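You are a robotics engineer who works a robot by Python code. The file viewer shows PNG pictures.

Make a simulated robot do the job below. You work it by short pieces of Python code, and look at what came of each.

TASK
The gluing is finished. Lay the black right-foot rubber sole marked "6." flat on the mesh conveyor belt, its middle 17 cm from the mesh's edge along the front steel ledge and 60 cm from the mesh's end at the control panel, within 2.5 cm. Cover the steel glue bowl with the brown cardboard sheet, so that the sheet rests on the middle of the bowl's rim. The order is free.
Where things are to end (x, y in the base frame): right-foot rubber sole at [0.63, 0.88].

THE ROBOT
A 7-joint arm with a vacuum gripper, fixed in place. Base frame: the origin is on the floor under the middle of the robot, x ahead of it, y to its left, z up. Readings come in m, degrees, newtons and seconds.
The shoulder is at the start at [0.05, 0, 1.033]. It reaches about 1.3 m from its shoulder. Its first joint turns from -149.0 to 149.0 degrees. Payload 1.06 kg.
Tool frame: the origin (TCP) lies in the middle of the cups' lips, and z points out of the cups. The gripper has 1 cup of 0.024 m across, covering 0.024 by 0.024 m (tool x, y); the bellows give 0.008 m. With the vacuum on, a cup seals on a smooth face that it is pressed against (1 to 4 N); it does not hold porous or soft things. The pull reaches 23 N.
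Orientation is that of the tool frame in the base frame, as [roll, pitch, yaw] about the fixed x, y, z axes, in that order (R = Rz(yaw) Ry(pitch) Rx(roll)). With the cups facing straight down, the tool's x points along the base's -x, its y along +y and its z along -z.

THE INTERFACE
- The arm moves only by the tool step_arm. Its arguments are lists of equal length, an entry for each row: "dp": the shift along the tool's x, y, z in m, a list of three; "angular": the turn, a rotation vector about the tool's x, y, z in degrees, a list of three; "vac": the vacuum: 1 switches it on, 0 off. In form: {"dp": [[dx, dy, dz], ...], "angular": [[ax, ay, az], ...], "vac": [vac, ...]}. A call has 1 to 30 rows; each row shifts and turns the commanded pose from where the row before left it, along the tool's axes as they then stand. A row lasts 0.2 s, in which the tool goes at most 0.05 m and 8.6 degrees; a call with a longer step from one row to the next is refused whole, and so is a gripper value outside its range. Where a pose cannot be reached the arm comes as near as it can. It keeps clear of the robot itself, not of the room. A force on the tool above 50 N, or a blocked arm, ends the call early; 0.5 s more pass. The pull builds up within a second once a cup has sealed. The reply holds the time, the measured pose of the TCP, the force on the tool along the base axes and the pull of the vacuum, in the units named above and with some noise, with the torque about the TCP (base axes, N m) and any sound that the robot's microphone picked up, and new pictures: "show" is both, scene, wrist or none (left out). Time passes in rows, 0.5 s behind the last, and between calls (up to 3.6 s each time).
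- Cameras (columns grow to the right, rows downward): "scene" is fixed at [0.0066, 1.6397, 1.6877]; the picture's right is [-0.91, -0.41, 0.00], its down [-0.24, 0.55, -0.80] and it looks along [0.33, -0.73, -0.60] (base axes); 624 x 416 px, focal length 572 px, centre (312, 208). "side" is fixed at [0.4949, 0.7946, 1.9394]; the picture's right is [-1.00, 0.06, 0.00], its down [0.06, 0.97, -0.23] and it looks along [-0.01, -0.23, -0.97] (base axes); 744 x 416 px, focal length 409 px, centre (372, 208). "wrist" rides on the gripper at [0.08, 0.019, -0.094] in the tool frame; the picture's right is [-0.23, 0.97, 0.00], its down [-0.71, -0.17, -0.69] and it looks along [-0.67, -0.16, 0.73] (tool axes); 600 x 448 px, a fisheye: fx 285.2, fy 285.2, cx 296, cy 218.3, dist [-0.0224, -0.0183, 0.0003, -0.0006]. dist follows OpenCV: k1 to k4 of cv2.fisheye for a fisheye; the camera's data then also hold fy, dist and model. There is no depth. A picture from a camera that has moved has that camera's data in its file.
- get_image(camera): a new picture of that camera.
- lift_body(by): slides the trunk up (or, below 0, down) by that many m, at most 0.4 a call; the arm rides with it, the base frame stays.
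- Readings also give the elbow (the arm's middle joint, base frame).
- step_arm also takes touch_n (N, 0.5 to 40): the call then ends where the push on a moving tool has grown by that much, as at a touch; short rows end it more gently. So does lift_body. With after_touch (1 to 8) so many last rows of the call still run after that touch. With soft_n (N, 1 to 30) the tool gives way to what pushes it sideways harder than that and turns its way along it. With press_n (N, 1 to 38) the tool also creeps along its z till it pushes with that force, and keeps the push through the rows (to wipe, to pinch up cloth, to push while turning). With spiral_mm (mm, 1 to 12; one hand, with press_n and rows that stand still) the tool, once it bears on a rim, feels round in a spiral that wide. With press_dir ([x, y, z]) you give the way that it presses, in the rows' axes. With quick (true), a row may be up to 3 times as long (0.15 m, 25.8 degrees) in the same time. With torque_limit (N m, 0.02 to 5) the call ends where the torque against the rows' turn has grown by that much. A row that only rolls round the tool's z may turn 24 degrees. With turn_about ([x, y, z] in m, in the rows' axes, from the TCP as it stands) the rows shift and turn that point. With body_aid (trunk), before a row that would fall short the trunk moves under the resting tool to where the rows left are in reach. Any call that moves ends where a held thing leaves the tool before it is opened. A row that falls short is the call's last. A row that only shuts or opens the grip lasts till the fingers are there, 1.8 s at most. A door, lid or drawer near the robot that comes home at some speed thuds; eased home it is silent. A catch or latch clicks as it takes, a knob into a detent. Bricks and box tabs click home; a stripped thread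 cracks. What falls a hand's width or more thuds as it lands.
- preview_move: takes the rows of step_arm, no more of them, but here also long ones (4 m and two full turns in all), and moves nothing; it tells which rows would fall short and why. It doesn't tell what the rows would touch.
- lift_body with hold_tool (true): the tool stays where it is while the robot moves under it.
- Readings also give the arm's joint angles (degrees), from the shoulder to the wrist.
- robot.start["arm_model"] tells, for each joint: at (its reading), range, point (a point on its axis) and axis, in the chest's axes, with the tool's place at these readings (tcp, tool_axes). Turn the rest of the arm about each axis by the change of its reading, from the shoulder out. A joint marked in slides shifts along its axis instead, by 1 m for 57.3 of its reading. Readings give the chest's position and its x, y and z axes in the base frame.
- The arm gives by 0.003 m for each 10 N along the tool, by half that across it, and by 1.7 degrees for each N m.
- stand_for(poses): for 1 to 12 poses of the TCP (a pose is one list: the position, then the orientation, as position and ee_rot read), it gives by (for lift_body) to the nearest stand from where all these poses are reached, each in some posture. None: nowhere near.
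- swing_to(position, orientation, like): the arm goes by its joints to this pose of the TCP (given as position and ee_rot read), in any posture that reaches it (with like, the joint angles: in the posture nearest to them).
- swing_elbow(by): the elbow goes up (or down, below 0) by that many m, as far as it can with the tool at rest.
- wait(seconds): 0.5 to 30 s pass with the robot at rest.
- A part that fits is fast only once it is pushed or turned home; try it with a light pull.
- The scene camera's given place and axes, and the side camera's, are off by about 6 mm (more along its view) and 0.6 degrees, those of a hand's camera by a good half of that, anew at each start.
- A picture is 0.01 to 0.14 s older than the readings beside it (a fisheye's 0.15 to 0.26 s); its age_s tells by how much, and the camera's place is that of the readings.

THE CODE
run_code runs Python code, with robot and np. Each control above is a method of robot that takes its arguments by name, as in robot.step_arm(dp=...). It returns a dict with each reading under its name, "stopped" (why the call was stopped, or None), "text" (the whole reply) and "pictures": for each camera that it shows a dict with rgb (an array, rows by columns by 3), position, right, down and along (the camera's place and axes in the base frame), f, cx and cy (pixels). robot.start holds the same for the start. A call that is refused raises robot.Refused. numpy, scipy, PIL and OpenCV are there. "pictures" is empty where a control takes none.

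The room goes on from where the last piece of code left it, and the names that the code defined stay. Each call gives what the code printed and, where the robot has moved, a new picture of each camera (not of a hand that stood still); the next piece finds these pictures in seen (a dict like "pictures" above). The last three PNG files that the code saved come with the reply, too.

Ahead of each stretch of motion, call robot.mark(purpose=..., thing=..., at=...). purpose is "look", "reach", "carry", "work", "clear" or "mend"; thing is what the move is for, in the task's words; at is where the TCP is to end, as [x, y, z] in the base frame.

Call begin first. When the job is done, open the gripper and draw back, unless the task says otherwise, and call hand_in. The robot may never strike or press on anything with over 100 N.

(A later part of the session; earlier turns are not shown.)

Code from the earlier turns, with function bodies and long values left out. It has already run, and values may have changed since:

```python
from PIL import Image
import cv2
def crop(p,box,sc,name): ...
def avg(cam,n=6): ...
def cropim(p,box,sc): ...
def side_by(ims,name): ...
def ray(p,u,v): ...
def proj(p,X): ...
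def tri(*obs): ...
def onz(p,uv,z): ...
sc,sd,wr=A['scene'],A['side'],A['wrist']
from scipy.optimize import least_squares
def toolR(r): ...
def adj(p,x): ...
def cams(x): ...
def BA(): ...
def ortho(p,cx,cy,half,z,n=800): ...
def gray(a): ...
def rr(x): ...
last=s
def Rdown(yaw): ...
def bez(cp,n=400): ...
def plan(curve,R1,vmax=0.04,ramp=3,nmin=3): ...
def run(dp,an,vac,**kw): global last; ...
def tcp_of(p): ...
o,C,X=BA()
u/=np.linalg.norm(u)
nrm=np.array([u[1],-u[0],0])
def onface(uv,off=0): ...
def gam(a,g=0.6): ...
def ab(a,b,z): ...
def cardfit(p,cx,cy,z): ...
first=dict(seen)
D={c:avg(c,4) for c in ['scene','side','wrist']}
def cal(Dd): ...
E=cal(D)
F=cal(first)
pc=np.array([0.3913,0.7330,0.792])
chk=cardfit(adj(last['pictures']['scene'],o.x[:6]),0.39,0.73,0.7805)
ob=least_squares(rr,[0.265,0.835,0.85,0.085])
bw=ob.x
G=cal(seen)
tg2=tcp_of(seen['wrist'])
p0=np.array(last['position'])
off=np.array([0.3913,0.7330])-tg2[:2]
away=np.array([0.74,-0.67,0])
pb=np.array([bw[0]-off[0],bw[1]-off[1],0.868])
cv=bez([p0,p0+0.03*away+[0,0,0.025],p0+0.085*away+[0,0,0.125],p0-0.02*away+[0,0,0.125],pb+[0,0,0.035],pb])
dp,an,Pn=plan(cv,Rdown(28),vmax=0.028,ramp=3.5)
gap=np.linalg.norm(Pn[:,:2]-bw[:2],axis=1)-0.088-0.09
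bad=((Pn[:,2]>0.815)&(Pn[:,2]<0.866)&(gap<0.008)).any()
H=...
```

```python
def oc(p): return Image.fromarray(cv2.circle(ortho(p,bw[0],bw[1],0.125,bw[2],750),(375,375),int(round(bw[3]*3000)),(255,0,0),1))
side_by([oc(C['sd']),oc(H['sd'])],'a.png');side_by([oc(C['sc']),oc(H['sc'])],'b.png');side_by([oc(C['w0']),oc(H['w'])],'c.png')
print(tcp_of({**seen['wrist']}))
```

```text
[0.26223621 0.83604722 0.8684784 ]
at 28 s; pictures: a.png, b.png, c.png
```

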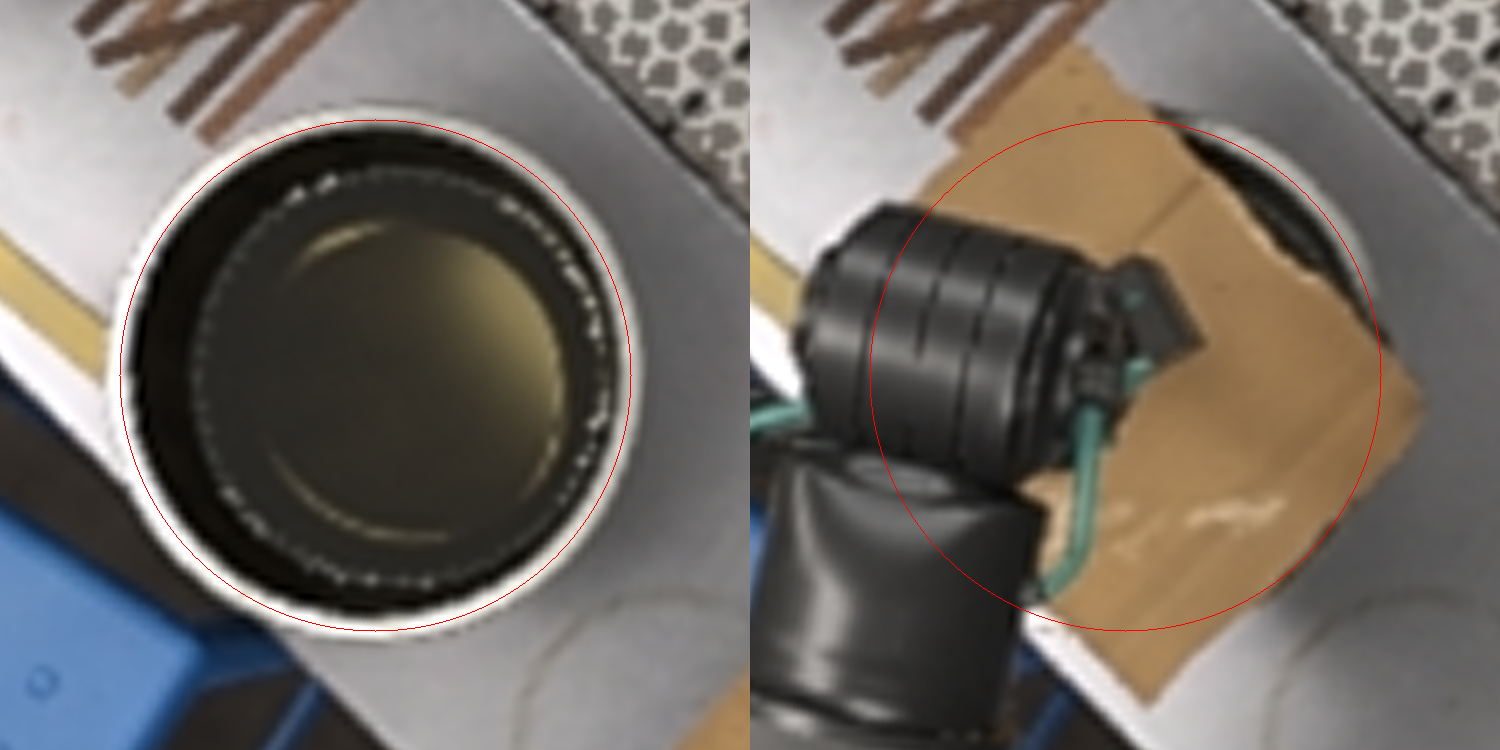

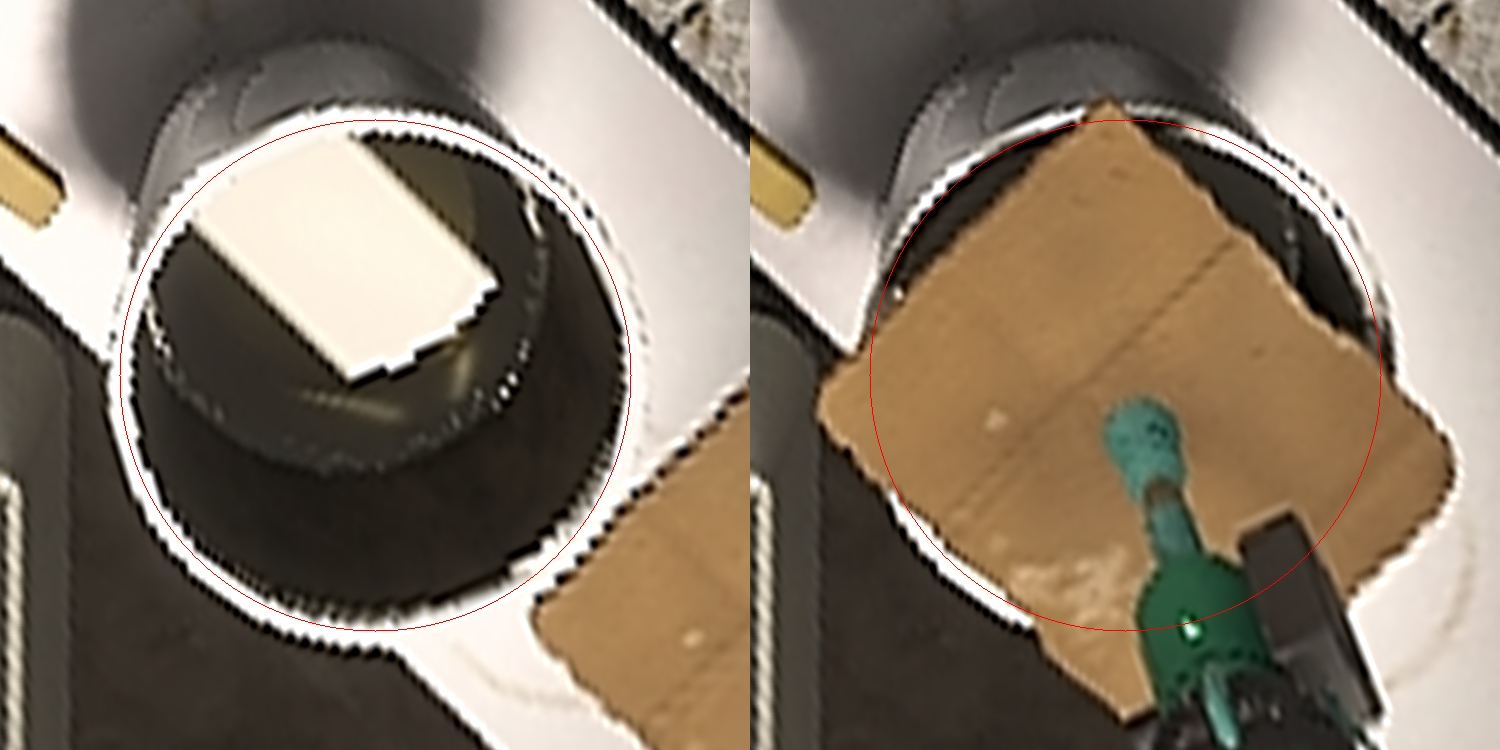

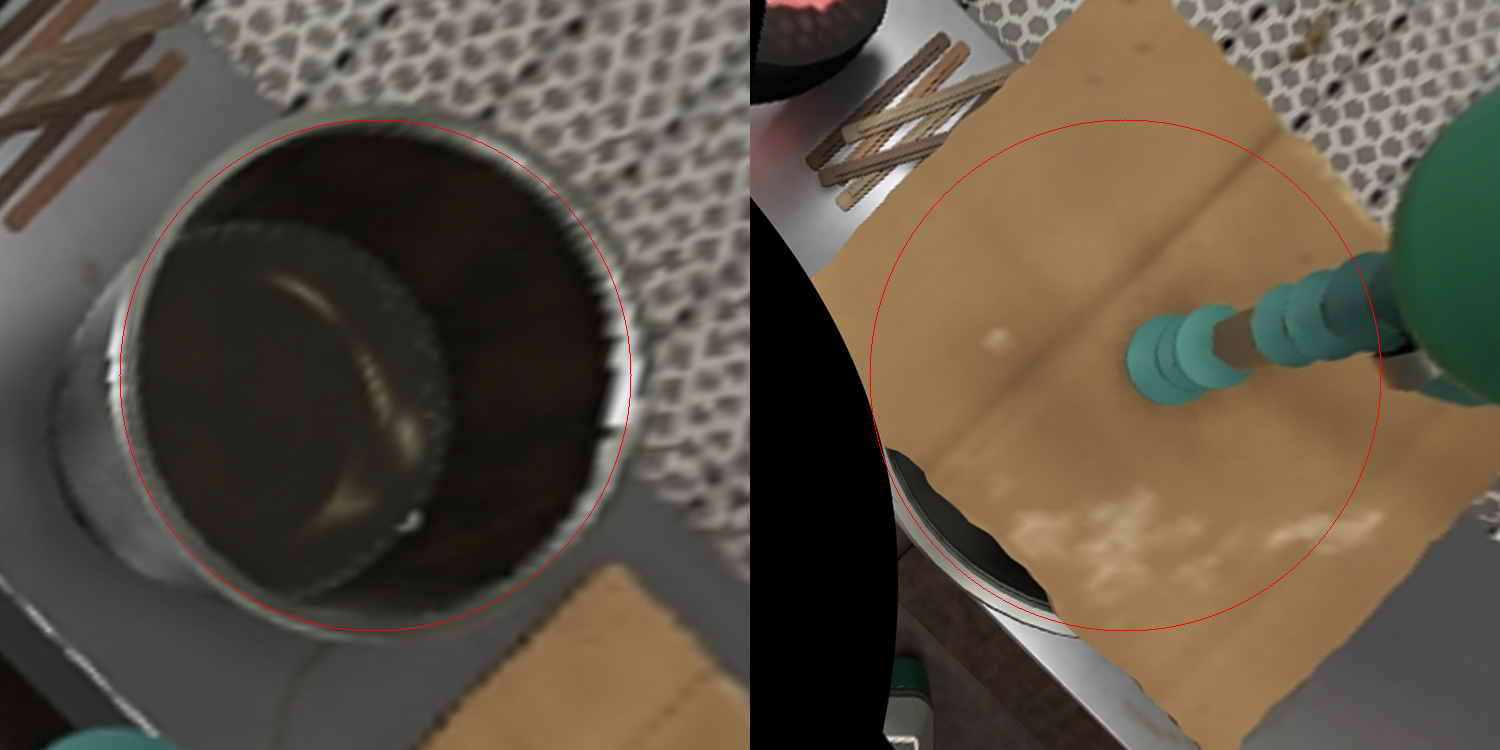

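```python
robot.mark(purpose='carry',thing='brown cardboard sheet',at=[0.264,0.836,0.851])
R0=toolR(last);st=(R0.T@np.array([0.0008,0,-0.024])/8).tolist()
run([st]*8,[[0,0,0]]*8,1,touch_n=2.0)
```

```text
clock: 29.5
position: [0.2655, 0.8335, 0.8534]
ee_rot: [179.9, -0.2, -151.7]
ft_force: [-0.9, -0.4, 0.7]
torque: [0.02, -0.05, 0.0]
pull: 23.0
joint angles: [-75.5, 90.9, 11.4, 10.6, 0.2, -90.9, 47.2]
elbow: [0.2414, 0.7376, 1.0474]
joints allow a turn about the tool's z of: [120.0, -220.0]
trunk travel left (down, up): [-0.528, 0.182]
chest position: [0.0002, 0.0002, 1.0332]
chest axes: [[1.0, 0.0, 0.0001], [0.0, 1.0, -0.0001], [-0.0001, 0.0001, 1.0]]
stopped in row 7: the force on the tool changed by as much as was asked; the commanded pose now lies on the row's line, as far along as the tool got
at 29 s; pictures: scene, wrist, side
```

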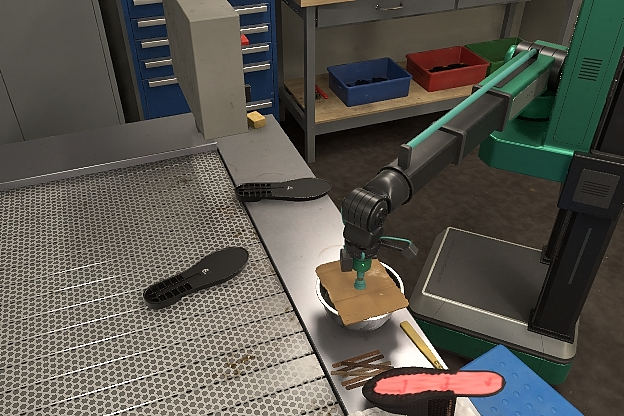

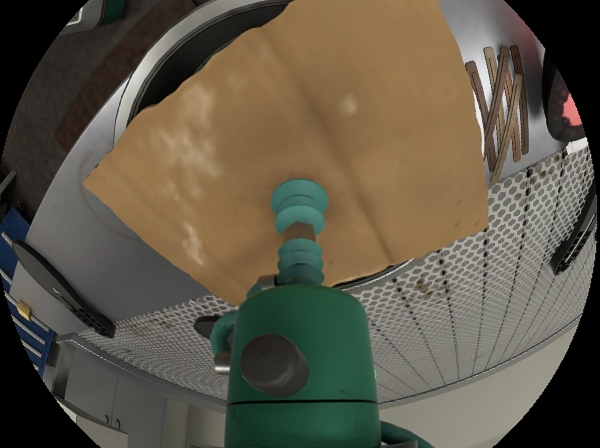

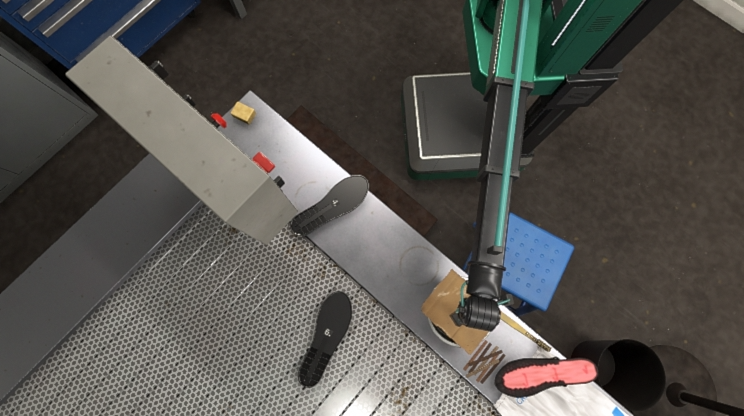

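```python
pe=np.array([0.18,0.73,1.0])
robot.mark(purpose='clear',thing='brown cardboard sheet',at=pe.tolist())
run([[0,0,0]]*2,[[0,0,0]]*2,0)
if last['pull']<1:
    p0=np.array(last['position'])
    dp,an,Pn=plan(bez([p0,p0+[0,0,0.1],pe]),toolR(last),vmax=0.036,ramp=3.5)
    run(dp,an,0)
    K=cal({c:avg(c,4) for c in ['scene','side','wrist']})
    side_by([oc(K['sd']),oc(K['sc'])],'a.png')
    print(cardfit(K['sc'],bw[0],bw[1],0.851),cardfit(K['w'],bw[0],bw[1],0.851))
    im=gam(ortho(K['sd'],0.63,0.88,0.2,0.787));cv2.circle(im,(400,400),50,(255,0,0),1);Image.fromarray(im).save('b.png')
    side_by([cropim(sd,(200,70,640,416),2),cropim(K['sd'],(200,70,640,416),2)],'c.png')
    mid=np.array([0.629,0.886,0.78]);edge=onz(C['sd'],(340+375/7,205+777/7),0.777)
    print('from ledge edge',-(mid-edge)@nrm,'from end cover',-(mid-X['cover'])@u)
```

```text
clock: 30.4
position: [0.2654, 0.8337, 0.8533]
ee_rot: [179.9, -0.2, -151.7]
ft_force: [0.9, 0.2, 0.6]
mean force: [0.07, 0.4, 0.26]
torque: [-0.02, 0.01, 0.01]
pull: 0.1
joint angles: [-75.5, 90.9, 11.4, 10.6, 0.2, -90.9, 47.2]
elbow: [0.2414, 0.7376, 1.0474]
joints allow a turn about the tool's z of: [120.0, -220.0]
trunk travel left (down, up): [-0.528, 0.182]
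chest position: [0.0002, 0.0003, 1.0332]
chest axes: [[1.0, 0.0, 0.0001], [0.0, 1.0, -0.0002], [-0.0001, 0.0002, 1.0]]
clock: 32.7
position: [0.1784, 0.7317, 1.0014]
ee_rot: [179.9, -0.2, -151.7]
ft_force: [-0.6, -0.8, 0.3]
torque: [-0.01, 0.01, 0.03]
pull: 0.1
joint angles: [-79.9, 102.2, 8.4, 7.6, 0.2, -102.2, 51.7]
elbow: [0.1638, 0.6373, 1.1742]
joints allow a turn about the tool's z of: [120.0, -220.0]
trunk travel left (down, up): [-0.528, 0.182]
chest position: [0.0002, 0.0003, 1.0332]
chest axes: [[1.0, 0.0, 0.0001], [0.0, 1.0, -0.0001], [-0.0001, 0.0001, 1.0]]
[ 0.2646  0.8363  0.2646  0.8358  0.179   0.1451 44.6763] [ 0.2555  0.8409  0.2617  0.8316  0.1748  0.1438 45.2179]
from ledge edge 0.16779774438181805 from end cover 0.5266174775391351
at 33 s; pictures: scene, wrist, side, a.png, b.png, c.png
```

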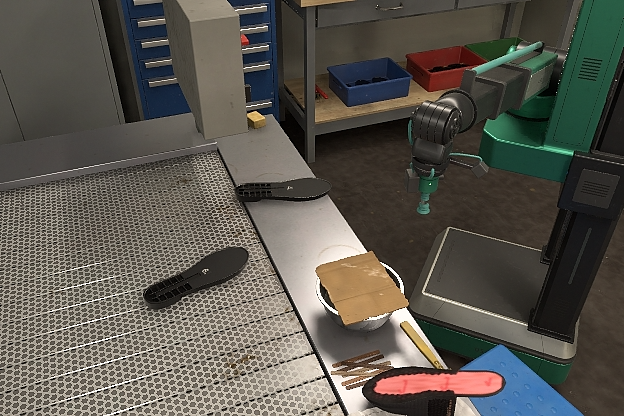

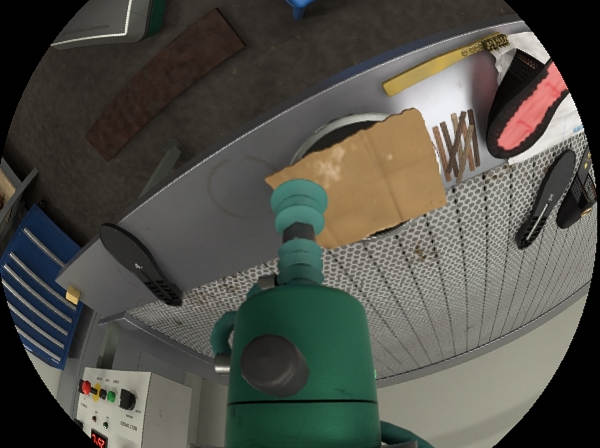

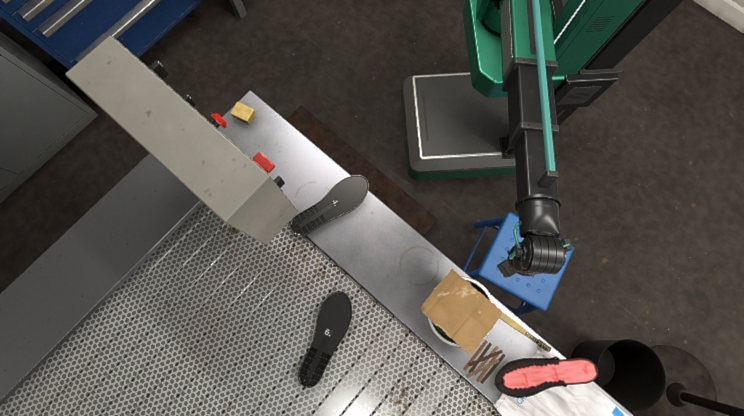

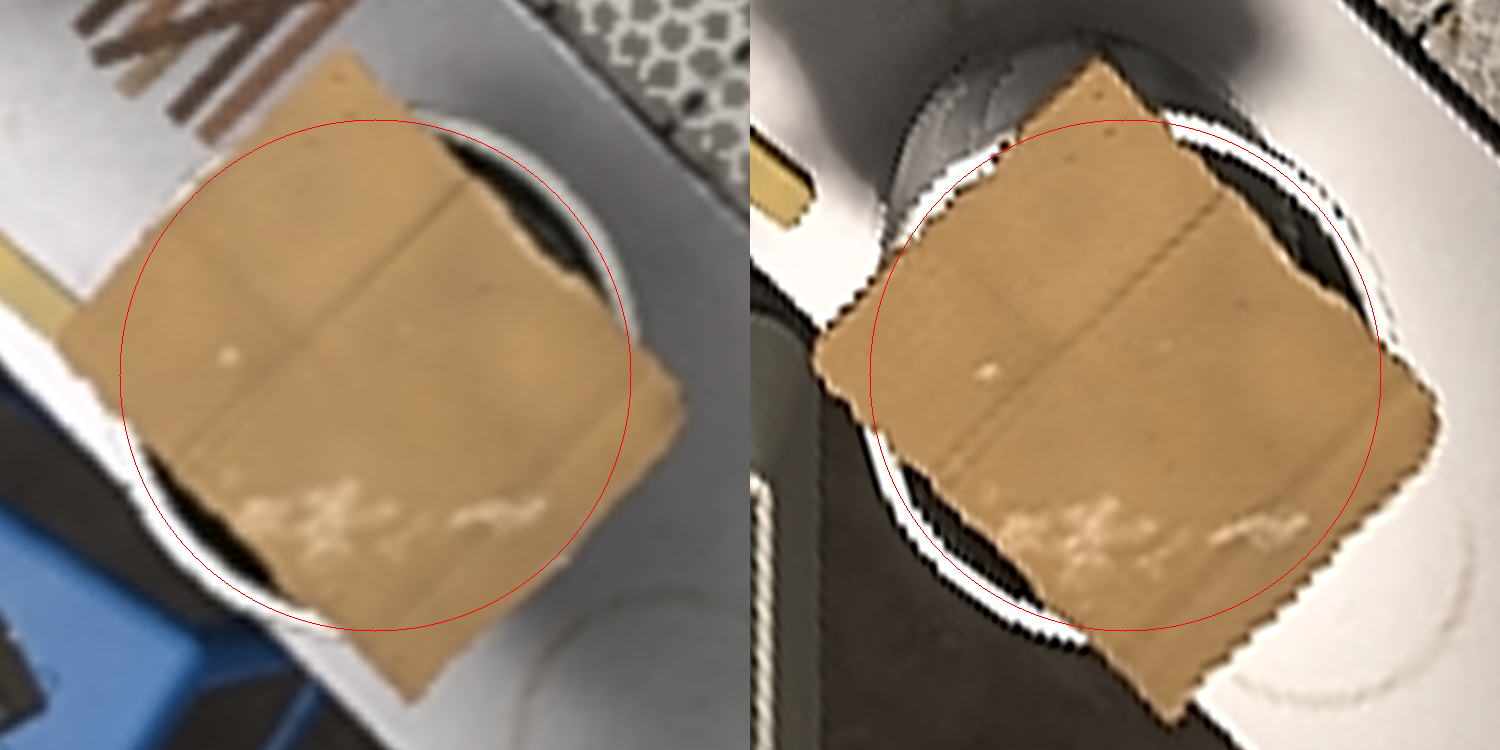

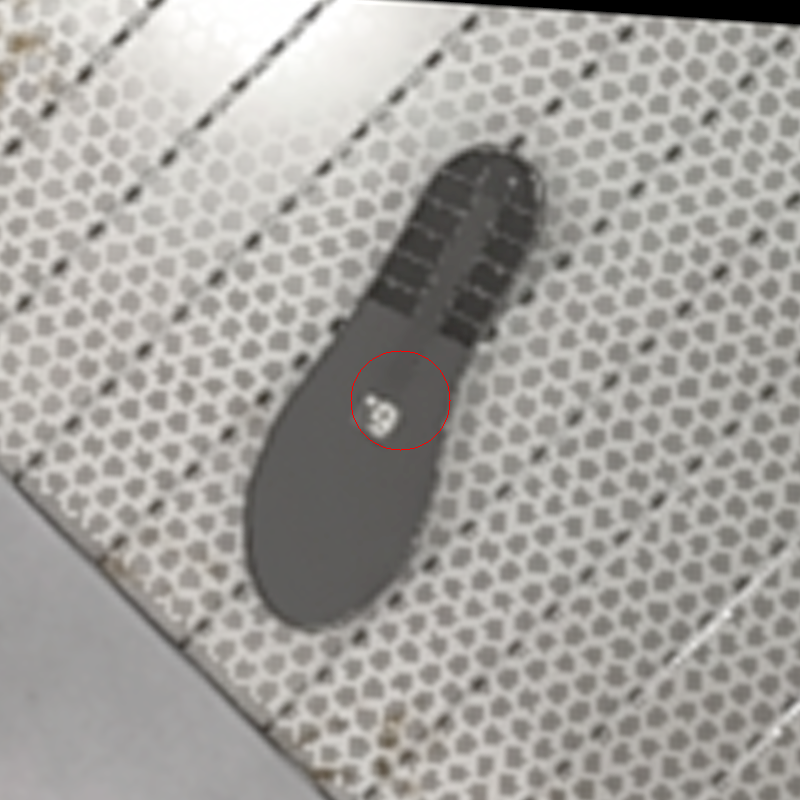

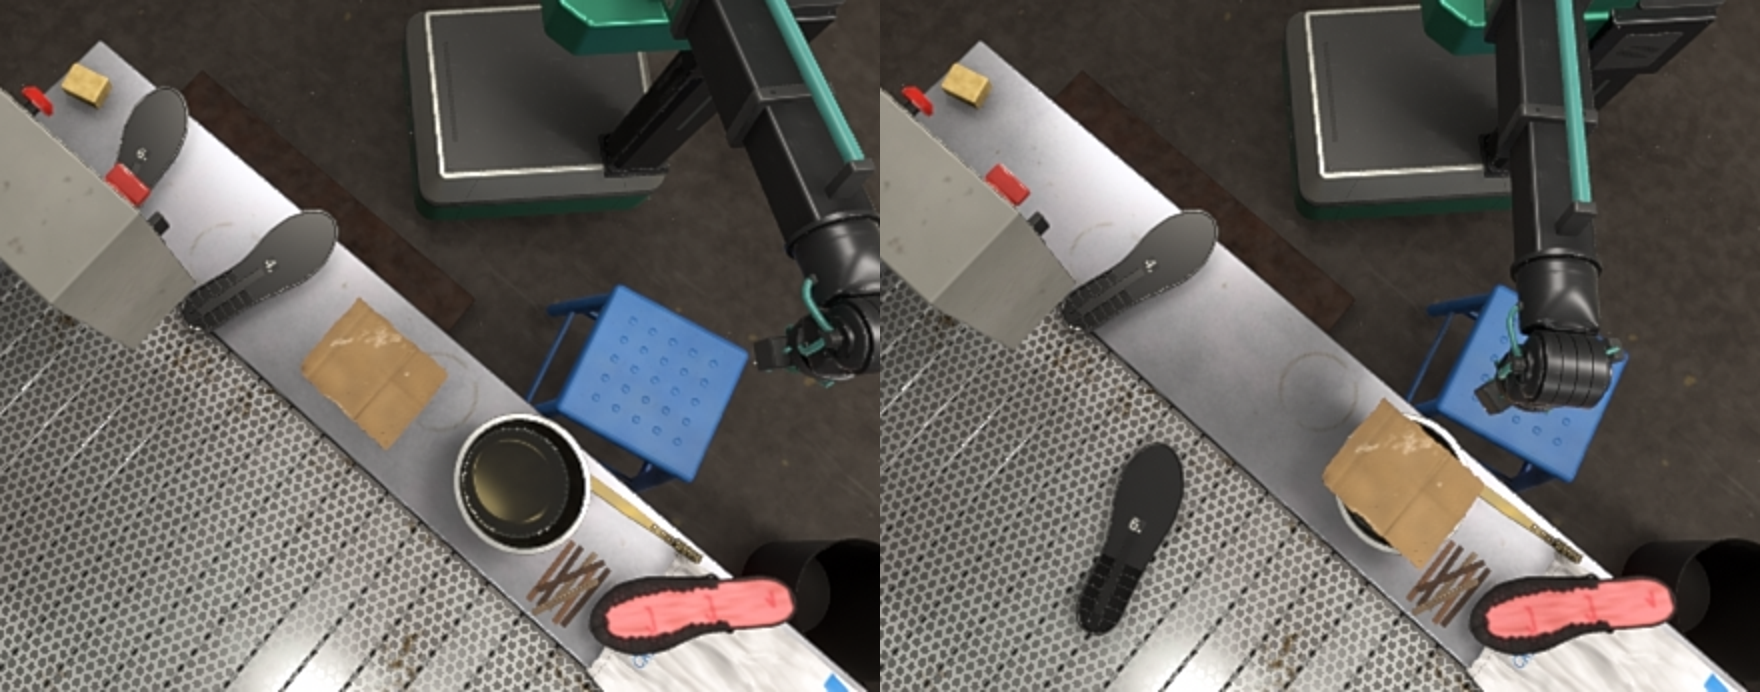

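Request:
hand_in()

```text
Handed in.
```

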